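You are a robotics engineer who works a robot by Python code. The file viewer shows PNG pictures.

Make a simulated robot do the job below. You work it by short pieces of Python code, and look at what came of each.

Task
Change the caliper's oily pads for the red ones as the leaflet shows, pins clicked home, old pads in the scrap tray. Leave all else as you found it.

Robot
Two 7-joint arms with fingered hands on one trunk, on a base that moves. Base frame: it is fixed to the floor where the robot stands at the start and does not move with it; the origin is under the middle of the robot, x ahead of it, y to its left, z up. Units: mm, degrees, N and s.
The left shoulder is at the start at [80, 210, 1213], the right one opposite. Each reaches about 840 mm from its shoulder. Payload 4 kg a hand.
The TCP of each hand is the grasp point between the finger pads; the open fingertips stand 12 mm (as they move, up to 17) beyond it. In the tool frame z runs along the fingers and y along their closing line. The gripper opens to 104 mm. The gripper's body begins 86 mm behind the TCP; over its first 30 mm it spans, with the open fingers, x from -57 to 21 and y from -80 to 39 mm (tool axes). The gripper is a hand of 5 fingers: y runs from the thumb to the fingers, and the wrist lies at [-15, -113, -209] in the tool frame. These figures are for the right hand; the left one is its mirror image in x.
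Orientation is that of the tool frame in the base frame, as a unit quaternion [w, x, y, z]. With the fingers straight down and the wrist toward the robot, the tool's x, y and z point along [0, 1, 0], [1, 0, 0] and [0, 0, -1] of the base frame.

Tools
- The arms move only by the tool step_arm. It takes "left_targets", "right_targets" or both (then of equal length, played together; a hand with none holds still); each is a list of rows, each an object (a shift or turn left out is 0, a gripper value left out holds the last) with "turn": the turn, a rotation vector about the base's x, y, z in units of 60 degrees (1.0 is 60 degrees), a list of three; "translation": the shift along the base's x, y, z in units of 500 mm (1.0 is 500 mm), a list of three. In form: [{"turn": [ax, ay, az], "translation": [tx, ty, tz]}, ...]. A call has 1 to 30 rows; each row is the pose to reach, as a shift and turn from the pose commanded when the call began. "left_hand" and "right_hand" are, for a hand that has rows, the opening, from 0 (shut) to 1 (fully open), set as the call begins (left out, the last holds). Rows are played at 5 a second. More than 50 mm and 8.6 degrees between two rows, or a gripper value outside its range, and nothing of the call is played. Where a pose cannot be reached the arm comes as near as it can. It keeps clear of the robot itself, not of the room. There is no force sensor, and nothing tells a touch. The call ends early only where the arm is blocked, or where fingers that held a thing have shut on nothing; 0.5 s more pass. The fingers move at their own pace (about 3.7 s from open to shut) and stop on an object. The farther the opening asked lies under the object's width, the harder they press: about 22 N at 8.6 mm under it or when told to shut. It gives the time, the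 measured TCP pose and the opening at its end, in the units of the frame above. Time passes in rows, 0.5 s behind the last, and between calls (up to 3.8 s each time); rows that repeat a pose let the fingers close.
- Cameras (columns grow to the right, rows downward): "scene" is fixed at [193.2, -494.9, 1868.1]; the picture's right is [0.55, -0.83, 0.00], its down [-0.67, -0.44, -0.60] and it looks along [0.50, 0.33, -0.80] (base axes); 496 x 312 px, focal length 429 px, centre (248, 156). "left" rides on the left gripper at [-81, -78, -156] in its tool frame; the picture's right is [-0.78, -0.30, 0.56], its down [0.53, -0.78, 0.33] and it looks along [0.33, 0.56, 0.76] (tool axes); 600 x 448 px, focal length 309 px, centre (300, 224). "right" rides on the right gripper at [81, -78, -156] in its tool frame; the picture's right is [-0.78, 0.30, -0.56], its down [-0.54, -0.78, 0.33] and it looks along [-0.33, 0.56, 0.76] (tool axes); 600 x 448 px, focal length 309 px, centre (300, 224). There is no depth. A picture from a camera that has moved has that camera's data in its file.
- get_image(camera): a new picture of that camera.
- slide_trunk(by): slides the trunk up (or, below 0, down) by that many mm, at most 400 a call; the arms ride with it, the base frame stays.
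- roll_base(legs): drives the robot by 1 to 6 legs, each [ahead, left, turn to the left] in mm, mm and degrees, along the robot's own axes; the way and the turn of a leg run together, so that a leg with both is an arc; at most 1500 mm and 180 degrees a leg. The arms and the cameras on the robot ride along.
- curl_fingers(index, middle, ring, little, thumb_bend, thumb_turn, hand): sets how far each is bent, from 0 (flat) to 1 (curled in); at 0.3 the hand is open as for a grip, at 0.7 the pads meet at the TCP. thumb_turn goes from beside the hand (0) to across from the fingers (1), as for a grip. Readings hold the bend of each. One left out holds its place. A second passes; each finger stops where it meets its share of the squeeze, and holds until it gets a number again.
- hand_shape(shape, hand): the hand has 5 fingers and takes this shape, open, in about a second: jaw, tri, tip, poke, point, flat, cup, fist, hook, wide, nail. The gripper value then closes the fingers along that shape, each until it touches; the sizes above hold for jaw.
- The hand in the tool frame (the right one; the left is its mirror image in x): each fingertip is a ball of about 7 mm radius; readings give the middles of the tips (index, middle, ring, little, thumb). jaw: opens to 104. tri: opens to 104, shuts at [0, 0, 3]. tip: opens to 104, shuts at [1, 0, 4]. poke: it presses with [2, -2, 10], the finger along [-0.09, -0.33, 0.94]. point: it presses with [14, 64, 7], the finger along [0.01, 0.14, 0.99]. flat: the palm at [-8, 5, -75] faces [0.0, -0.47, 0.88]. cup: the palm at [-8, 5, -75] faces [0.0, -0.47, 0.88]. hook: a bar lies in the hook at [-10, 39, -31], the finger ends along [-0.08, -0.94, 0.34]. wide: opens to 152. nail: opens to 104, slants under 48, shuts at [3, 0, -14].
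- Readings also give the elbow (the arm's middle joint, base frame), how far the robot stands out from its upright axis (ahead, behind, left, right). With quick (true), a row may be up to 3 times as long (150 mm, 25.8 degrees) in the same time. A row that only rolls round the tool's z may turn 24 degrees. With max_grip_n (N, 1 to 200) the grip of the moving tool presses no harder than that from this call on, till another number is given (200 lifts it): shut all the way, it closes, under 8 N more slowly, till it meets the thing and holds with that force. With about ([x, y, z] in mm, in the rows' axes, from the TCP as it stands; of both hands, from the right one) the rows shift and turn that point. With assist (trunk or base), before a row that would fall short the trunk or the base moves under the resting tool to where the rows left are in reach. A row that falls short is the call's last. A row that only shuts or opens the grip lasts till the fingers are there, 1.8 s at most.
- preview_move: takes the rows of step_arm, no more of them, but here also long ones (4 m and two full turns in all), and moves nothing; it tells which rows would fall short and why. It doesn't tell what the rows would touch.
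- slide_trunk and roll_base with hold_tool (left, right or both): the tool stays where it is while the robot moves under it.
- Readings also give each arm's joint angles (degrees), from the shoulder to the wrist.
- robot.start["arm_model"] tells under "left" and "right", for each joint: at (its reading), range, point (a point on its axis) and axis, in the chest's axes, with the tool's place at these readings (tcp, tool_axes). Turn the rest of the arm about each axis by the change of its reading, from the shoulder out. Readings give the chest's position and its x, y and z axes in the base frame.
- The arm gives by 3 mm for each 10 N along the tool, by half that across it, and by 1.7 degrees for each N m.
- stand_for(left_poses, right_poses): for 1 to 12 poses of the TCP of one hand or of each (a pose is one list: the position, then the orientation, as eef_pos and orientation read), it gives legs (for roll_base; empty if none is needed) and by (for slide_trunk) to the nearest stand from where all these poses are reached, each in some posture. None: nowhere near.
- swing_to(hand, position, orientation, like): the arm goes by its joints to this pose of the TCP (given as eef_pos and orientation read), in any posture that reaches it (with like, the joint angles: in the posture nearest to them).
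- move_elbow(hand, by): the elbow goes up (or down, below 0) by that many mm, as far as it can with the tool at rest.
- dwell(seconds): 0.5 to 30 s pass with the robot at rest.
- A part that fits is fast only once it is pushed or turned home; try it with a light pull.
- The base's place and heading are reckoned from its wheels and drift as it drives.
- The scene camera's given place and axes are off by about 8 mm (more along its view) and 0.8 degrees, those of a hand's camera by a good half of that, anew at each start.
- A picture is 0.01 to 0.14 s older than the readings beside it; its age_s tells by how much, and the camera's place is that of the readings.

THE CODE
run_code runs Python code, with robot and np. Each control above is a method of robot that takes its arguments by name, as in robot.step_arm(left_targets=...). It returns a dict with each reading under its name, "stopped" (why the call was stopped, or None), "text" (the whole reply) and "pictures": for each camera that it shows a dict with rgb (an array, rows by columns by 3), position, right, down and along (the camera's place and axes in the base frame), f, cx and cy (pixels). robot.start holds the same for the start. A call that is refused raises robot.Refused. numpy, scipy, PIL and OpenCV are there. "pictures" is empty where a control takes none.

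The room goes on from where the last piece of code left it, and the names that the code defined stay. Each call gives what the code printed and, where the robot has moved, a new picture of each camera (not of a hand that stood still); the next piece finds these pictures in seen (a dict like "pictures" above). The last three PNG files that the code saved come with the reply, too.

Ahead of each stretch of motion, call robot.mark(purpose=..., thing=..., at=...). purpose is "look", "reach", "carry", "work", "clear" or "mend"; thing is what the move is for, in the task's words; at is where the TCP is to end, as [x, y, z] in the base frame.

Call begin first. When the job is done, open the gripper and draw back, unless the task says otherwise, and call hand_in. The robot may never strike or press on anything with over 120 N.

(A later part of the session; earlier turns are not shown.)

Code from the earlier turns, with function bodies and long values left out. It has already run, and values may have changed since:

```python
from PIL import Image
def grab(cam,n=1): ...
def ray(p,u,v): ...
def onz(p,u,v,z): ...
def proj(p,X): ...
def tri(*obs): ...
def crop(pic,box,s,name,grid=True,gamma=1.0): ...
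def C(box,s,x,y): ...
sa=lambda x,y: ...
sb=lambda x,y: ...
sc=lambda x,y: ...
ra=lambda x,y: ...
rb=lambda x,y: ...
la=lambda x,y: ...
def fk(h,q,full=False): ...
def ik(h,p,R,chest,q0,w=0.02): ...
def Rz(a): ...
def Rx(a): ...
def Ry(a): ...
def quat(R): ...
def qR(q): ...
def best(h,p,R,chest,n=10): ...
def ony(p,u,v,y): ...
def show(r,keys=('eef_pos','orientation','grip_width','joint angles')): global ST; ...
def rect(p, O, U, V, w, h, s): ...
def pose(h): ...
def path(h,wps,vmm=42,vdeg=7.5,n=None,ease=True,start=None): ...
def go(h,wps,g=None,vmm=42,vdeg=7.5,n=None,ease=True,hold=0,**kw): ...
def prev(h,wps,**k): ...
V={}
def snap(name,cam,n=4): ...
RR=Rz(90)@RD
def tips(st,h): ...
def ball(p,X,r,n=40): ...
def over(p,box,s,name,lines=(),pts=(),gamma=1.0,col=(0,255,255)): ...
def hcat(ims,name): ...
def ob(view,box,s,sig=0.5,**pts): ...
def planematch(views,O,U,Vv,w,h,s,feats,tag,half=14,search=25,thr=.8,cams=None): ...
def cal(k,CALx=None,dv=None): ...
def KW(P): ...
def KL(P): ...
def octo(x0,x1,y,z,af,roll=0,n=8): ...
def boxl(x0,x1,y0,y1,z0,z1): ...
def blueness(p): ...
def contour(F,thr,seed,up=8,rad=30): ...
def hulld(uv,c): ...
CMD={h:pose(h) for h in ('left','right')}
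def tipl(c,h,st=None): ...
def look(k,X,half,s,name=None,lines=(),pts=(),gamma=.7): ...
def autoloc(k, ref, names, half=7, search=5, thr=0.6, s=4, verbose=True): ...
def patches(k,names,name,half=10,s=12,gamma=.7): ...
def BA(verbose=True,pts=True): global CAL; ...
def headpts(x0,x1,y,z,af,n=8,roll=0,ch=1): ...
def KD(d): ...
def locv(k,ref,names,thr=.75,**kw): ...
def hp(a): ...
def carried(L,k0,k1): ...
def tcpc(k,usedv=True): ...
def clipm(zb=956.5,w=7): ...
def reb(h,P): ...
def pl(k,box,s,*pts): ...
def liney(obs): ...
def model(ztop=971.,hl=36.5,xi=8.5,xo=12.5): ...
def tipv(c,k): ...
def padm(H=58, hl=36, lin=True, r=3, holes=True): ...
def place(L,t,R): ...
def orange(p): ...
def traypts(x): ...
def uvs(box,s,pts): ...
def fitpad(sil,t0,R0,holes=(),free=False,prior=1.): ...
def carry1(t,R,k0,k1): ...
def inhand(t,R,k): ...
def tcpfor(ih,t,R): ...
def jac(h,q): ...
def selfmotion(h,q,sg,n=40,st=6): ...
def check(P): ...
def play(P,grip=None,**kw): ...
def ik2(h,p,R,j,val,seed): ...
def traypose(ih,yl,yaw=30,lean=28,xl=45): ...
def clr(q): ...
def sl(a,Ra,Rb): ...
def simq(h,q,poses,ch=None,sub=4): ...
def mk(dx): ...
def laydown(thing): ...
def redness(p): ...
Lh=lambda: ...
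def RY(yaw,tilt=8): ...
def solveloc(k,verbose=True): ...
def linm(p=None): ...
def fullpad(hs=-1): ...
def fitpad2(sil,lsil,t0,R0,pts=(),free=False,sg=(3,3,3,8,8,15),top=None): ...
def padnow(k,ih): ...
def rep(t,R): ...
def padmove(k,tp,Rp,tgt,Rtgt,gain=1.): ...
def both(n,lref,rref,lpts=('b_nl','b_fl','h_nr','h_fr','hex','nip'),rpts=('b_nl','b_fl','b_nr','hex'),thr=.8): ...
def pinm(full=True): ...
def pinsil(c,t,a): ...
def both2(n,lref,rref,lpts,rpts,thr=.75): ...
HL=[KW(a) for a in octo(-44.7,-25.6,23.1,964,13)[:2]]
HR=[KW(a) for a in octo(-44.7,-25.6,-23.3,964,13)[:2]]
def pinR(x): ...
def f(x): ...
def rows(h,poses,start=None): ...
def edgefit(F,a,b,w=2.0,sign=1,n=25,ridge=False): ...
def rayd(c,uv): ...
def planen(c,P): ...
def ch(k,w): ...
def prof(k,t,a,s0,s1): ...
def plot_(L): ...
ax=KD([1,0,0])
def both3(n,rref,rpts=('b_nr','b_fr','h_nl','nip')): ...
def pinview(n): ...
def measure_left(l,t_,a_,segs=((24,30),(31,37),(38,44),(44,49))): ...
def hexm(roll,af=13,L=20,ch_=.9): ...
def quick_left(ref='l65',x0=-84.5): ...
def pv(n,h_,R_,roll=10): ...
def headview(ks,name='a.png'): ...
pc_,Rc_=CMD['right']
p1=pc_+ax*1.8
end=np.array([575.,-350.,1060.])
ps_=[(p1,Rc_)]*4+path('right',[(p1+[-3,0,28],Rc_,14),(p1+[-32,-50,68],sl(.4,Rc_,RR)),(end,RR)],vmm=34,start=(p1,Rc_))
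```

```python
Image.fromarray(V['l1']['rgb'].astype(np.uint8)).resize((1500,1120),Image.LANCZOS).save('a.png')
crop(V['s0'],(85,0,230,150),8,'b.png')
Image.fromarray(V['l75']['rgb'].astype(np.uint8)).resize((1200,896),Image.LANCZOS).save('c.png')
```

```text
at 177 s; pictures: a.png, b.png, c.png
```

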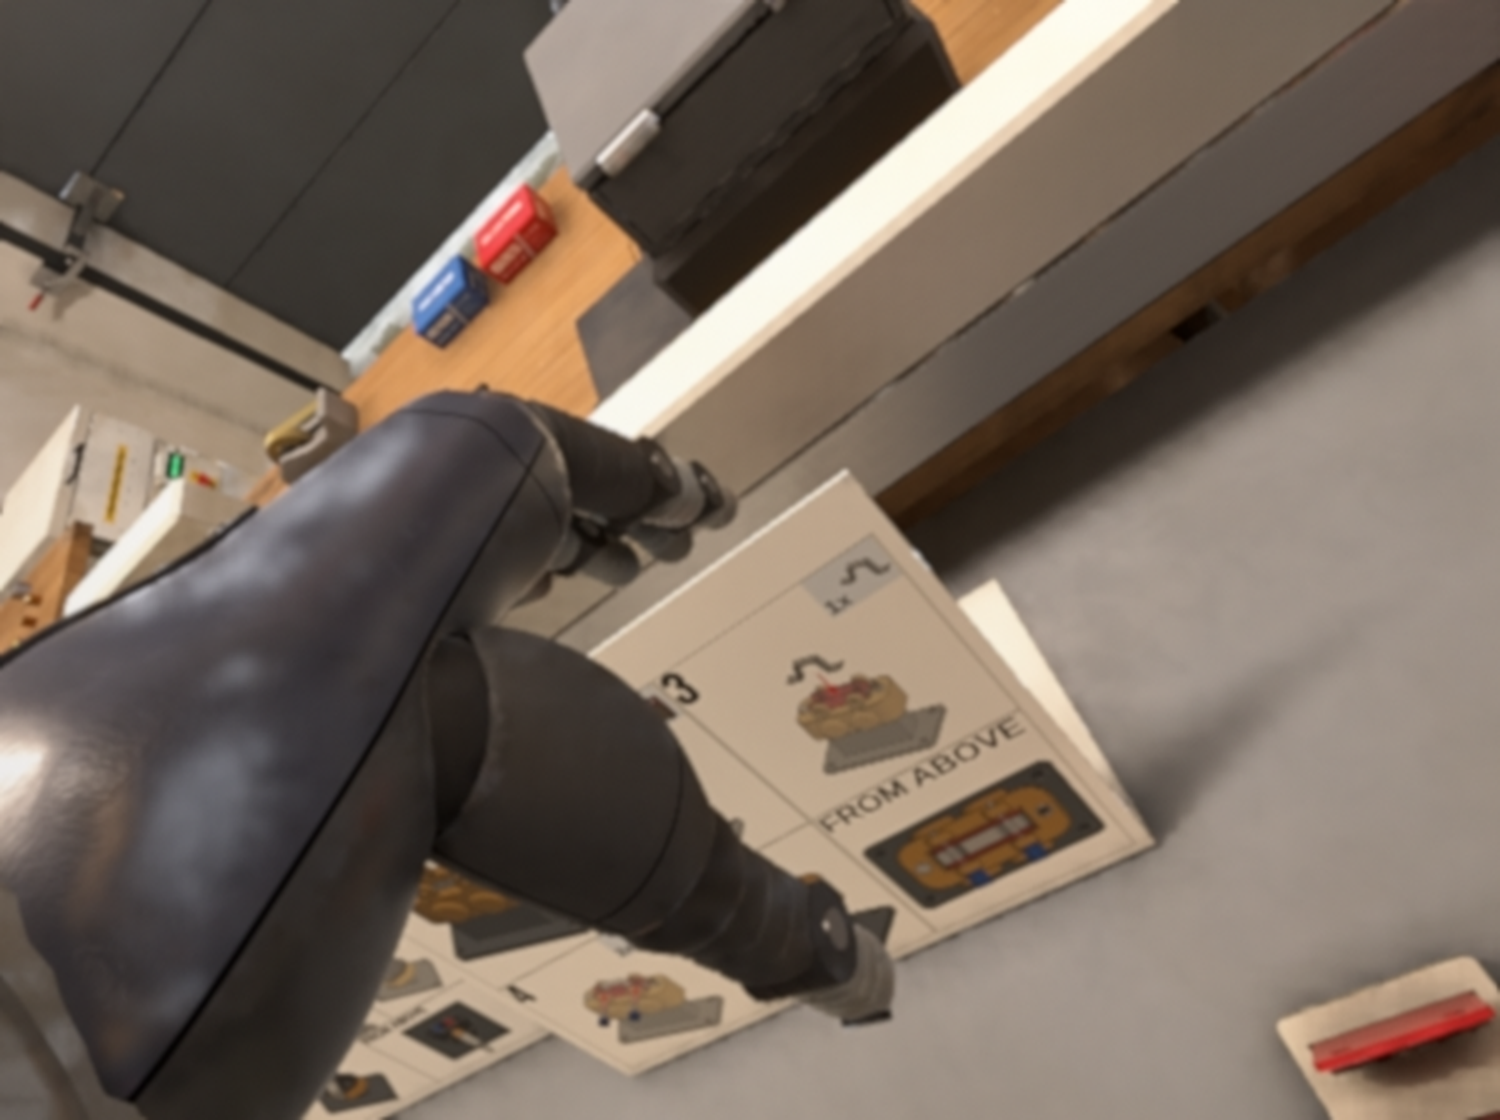

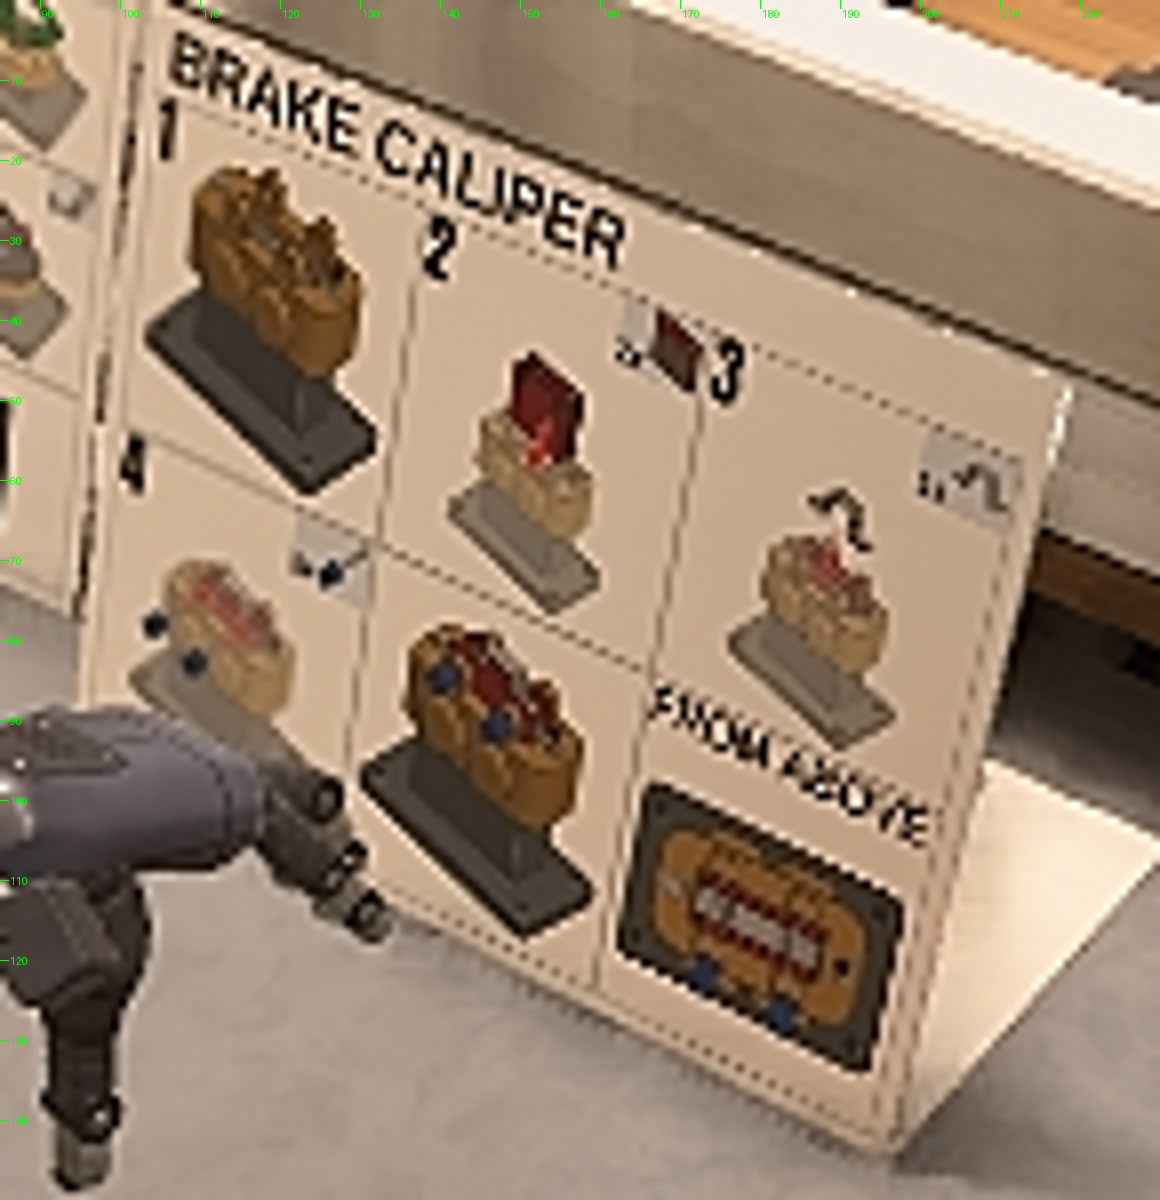

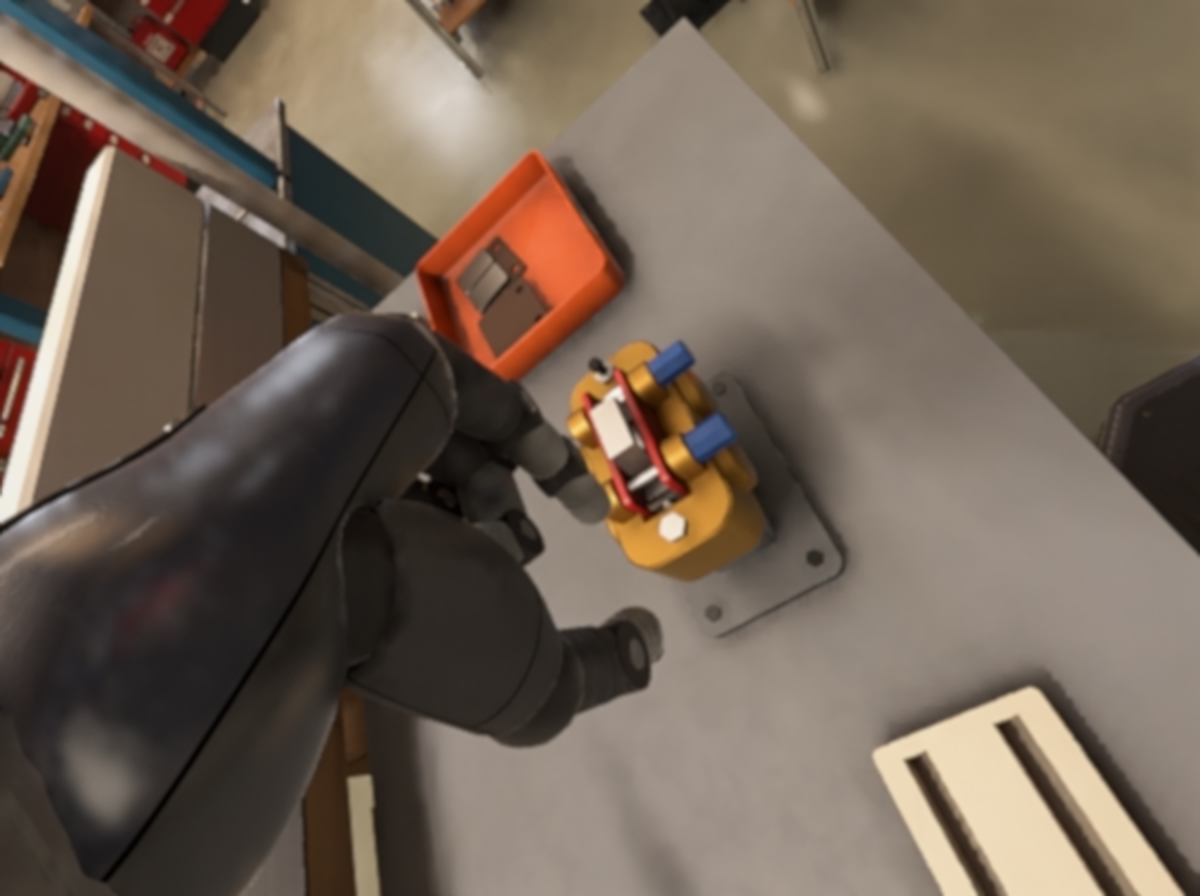

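```python
end=np.array([615.,30.,1095.])
robot.mark(purpose='clear',thing='caliper',at=end.tolist())
r=go('left',[(end,None)],g=55,vmm=34)
snap('l76','left',8);snap('s76','scene',8)
Image.fromarray(V['s76']['rgb'].astype(np.uint8)).resize((1240,780),Image.LANCZOS).save('a.png')
Image.fromarray(V['s0']['rgb'].astype(np.uint8)).resize((1240,780),Image.LANCZOS).save('b.png')
```

```text
t 178.3 stopped None
  left eef_pos=[615.7, 29.9, 1094.0] orientation=[-0.002, 1.0, 0.007, 0.001] grip_width=53.5 joint angles=[14.1, 28.6, -20.8, 105.6, 53.3, -115.2, -53.2]
  right eef_pos=[576.6, -351.3, 1059.8] orientation=[0.001, -0.002, 1.0, 0.002] grip_width=32.9 joint angles=[86.8, 62.3, -86.0, 98.1, 99.7, -90.4, -78.9]
    left meas-cmd [ 0.7 -0.1 -1. ] [0.03, -0.11, -0.13]
at 178 s; pictures: scene, left, a.png, b.png
```

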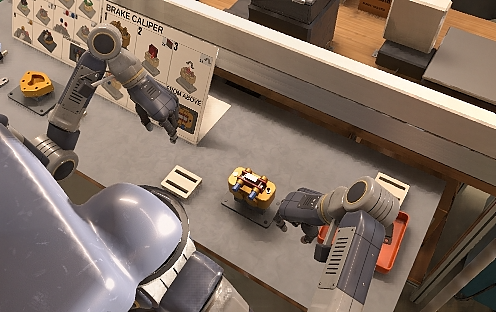

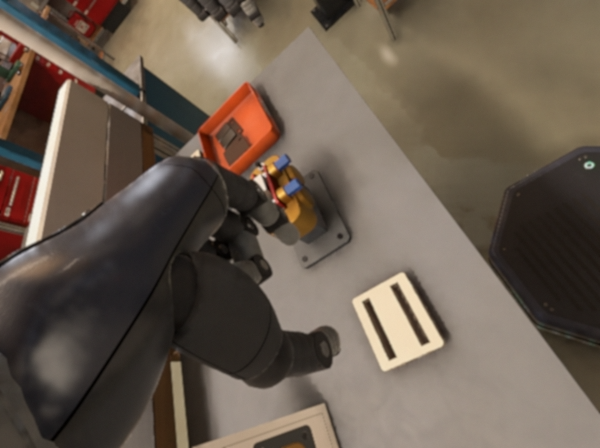

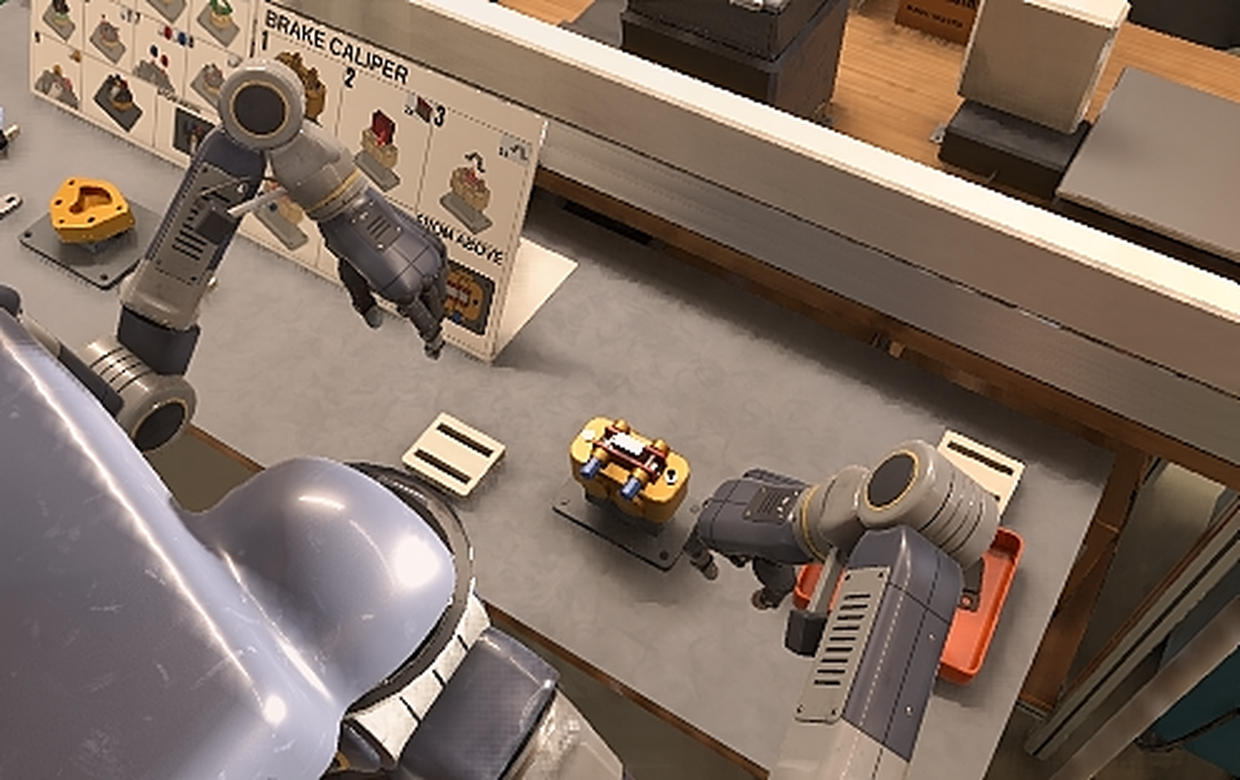

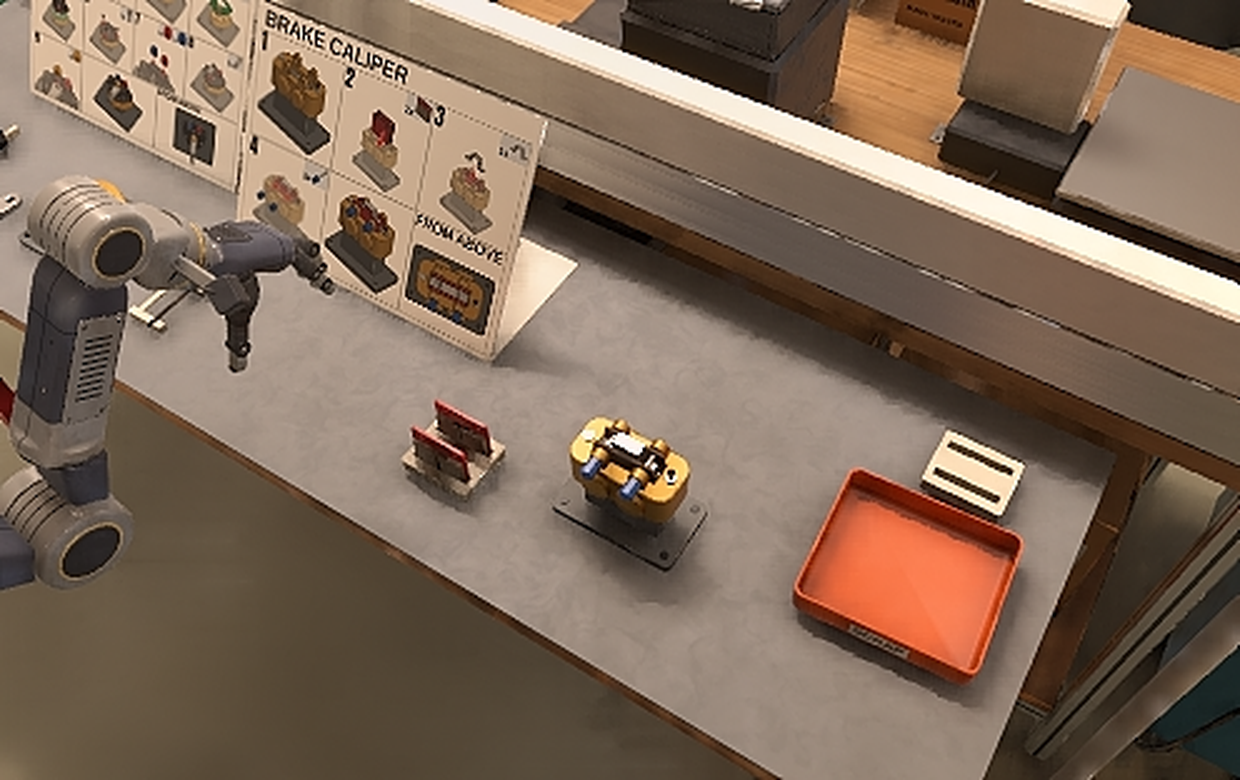

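Request:
hand_in()

```text
Handed in.
```

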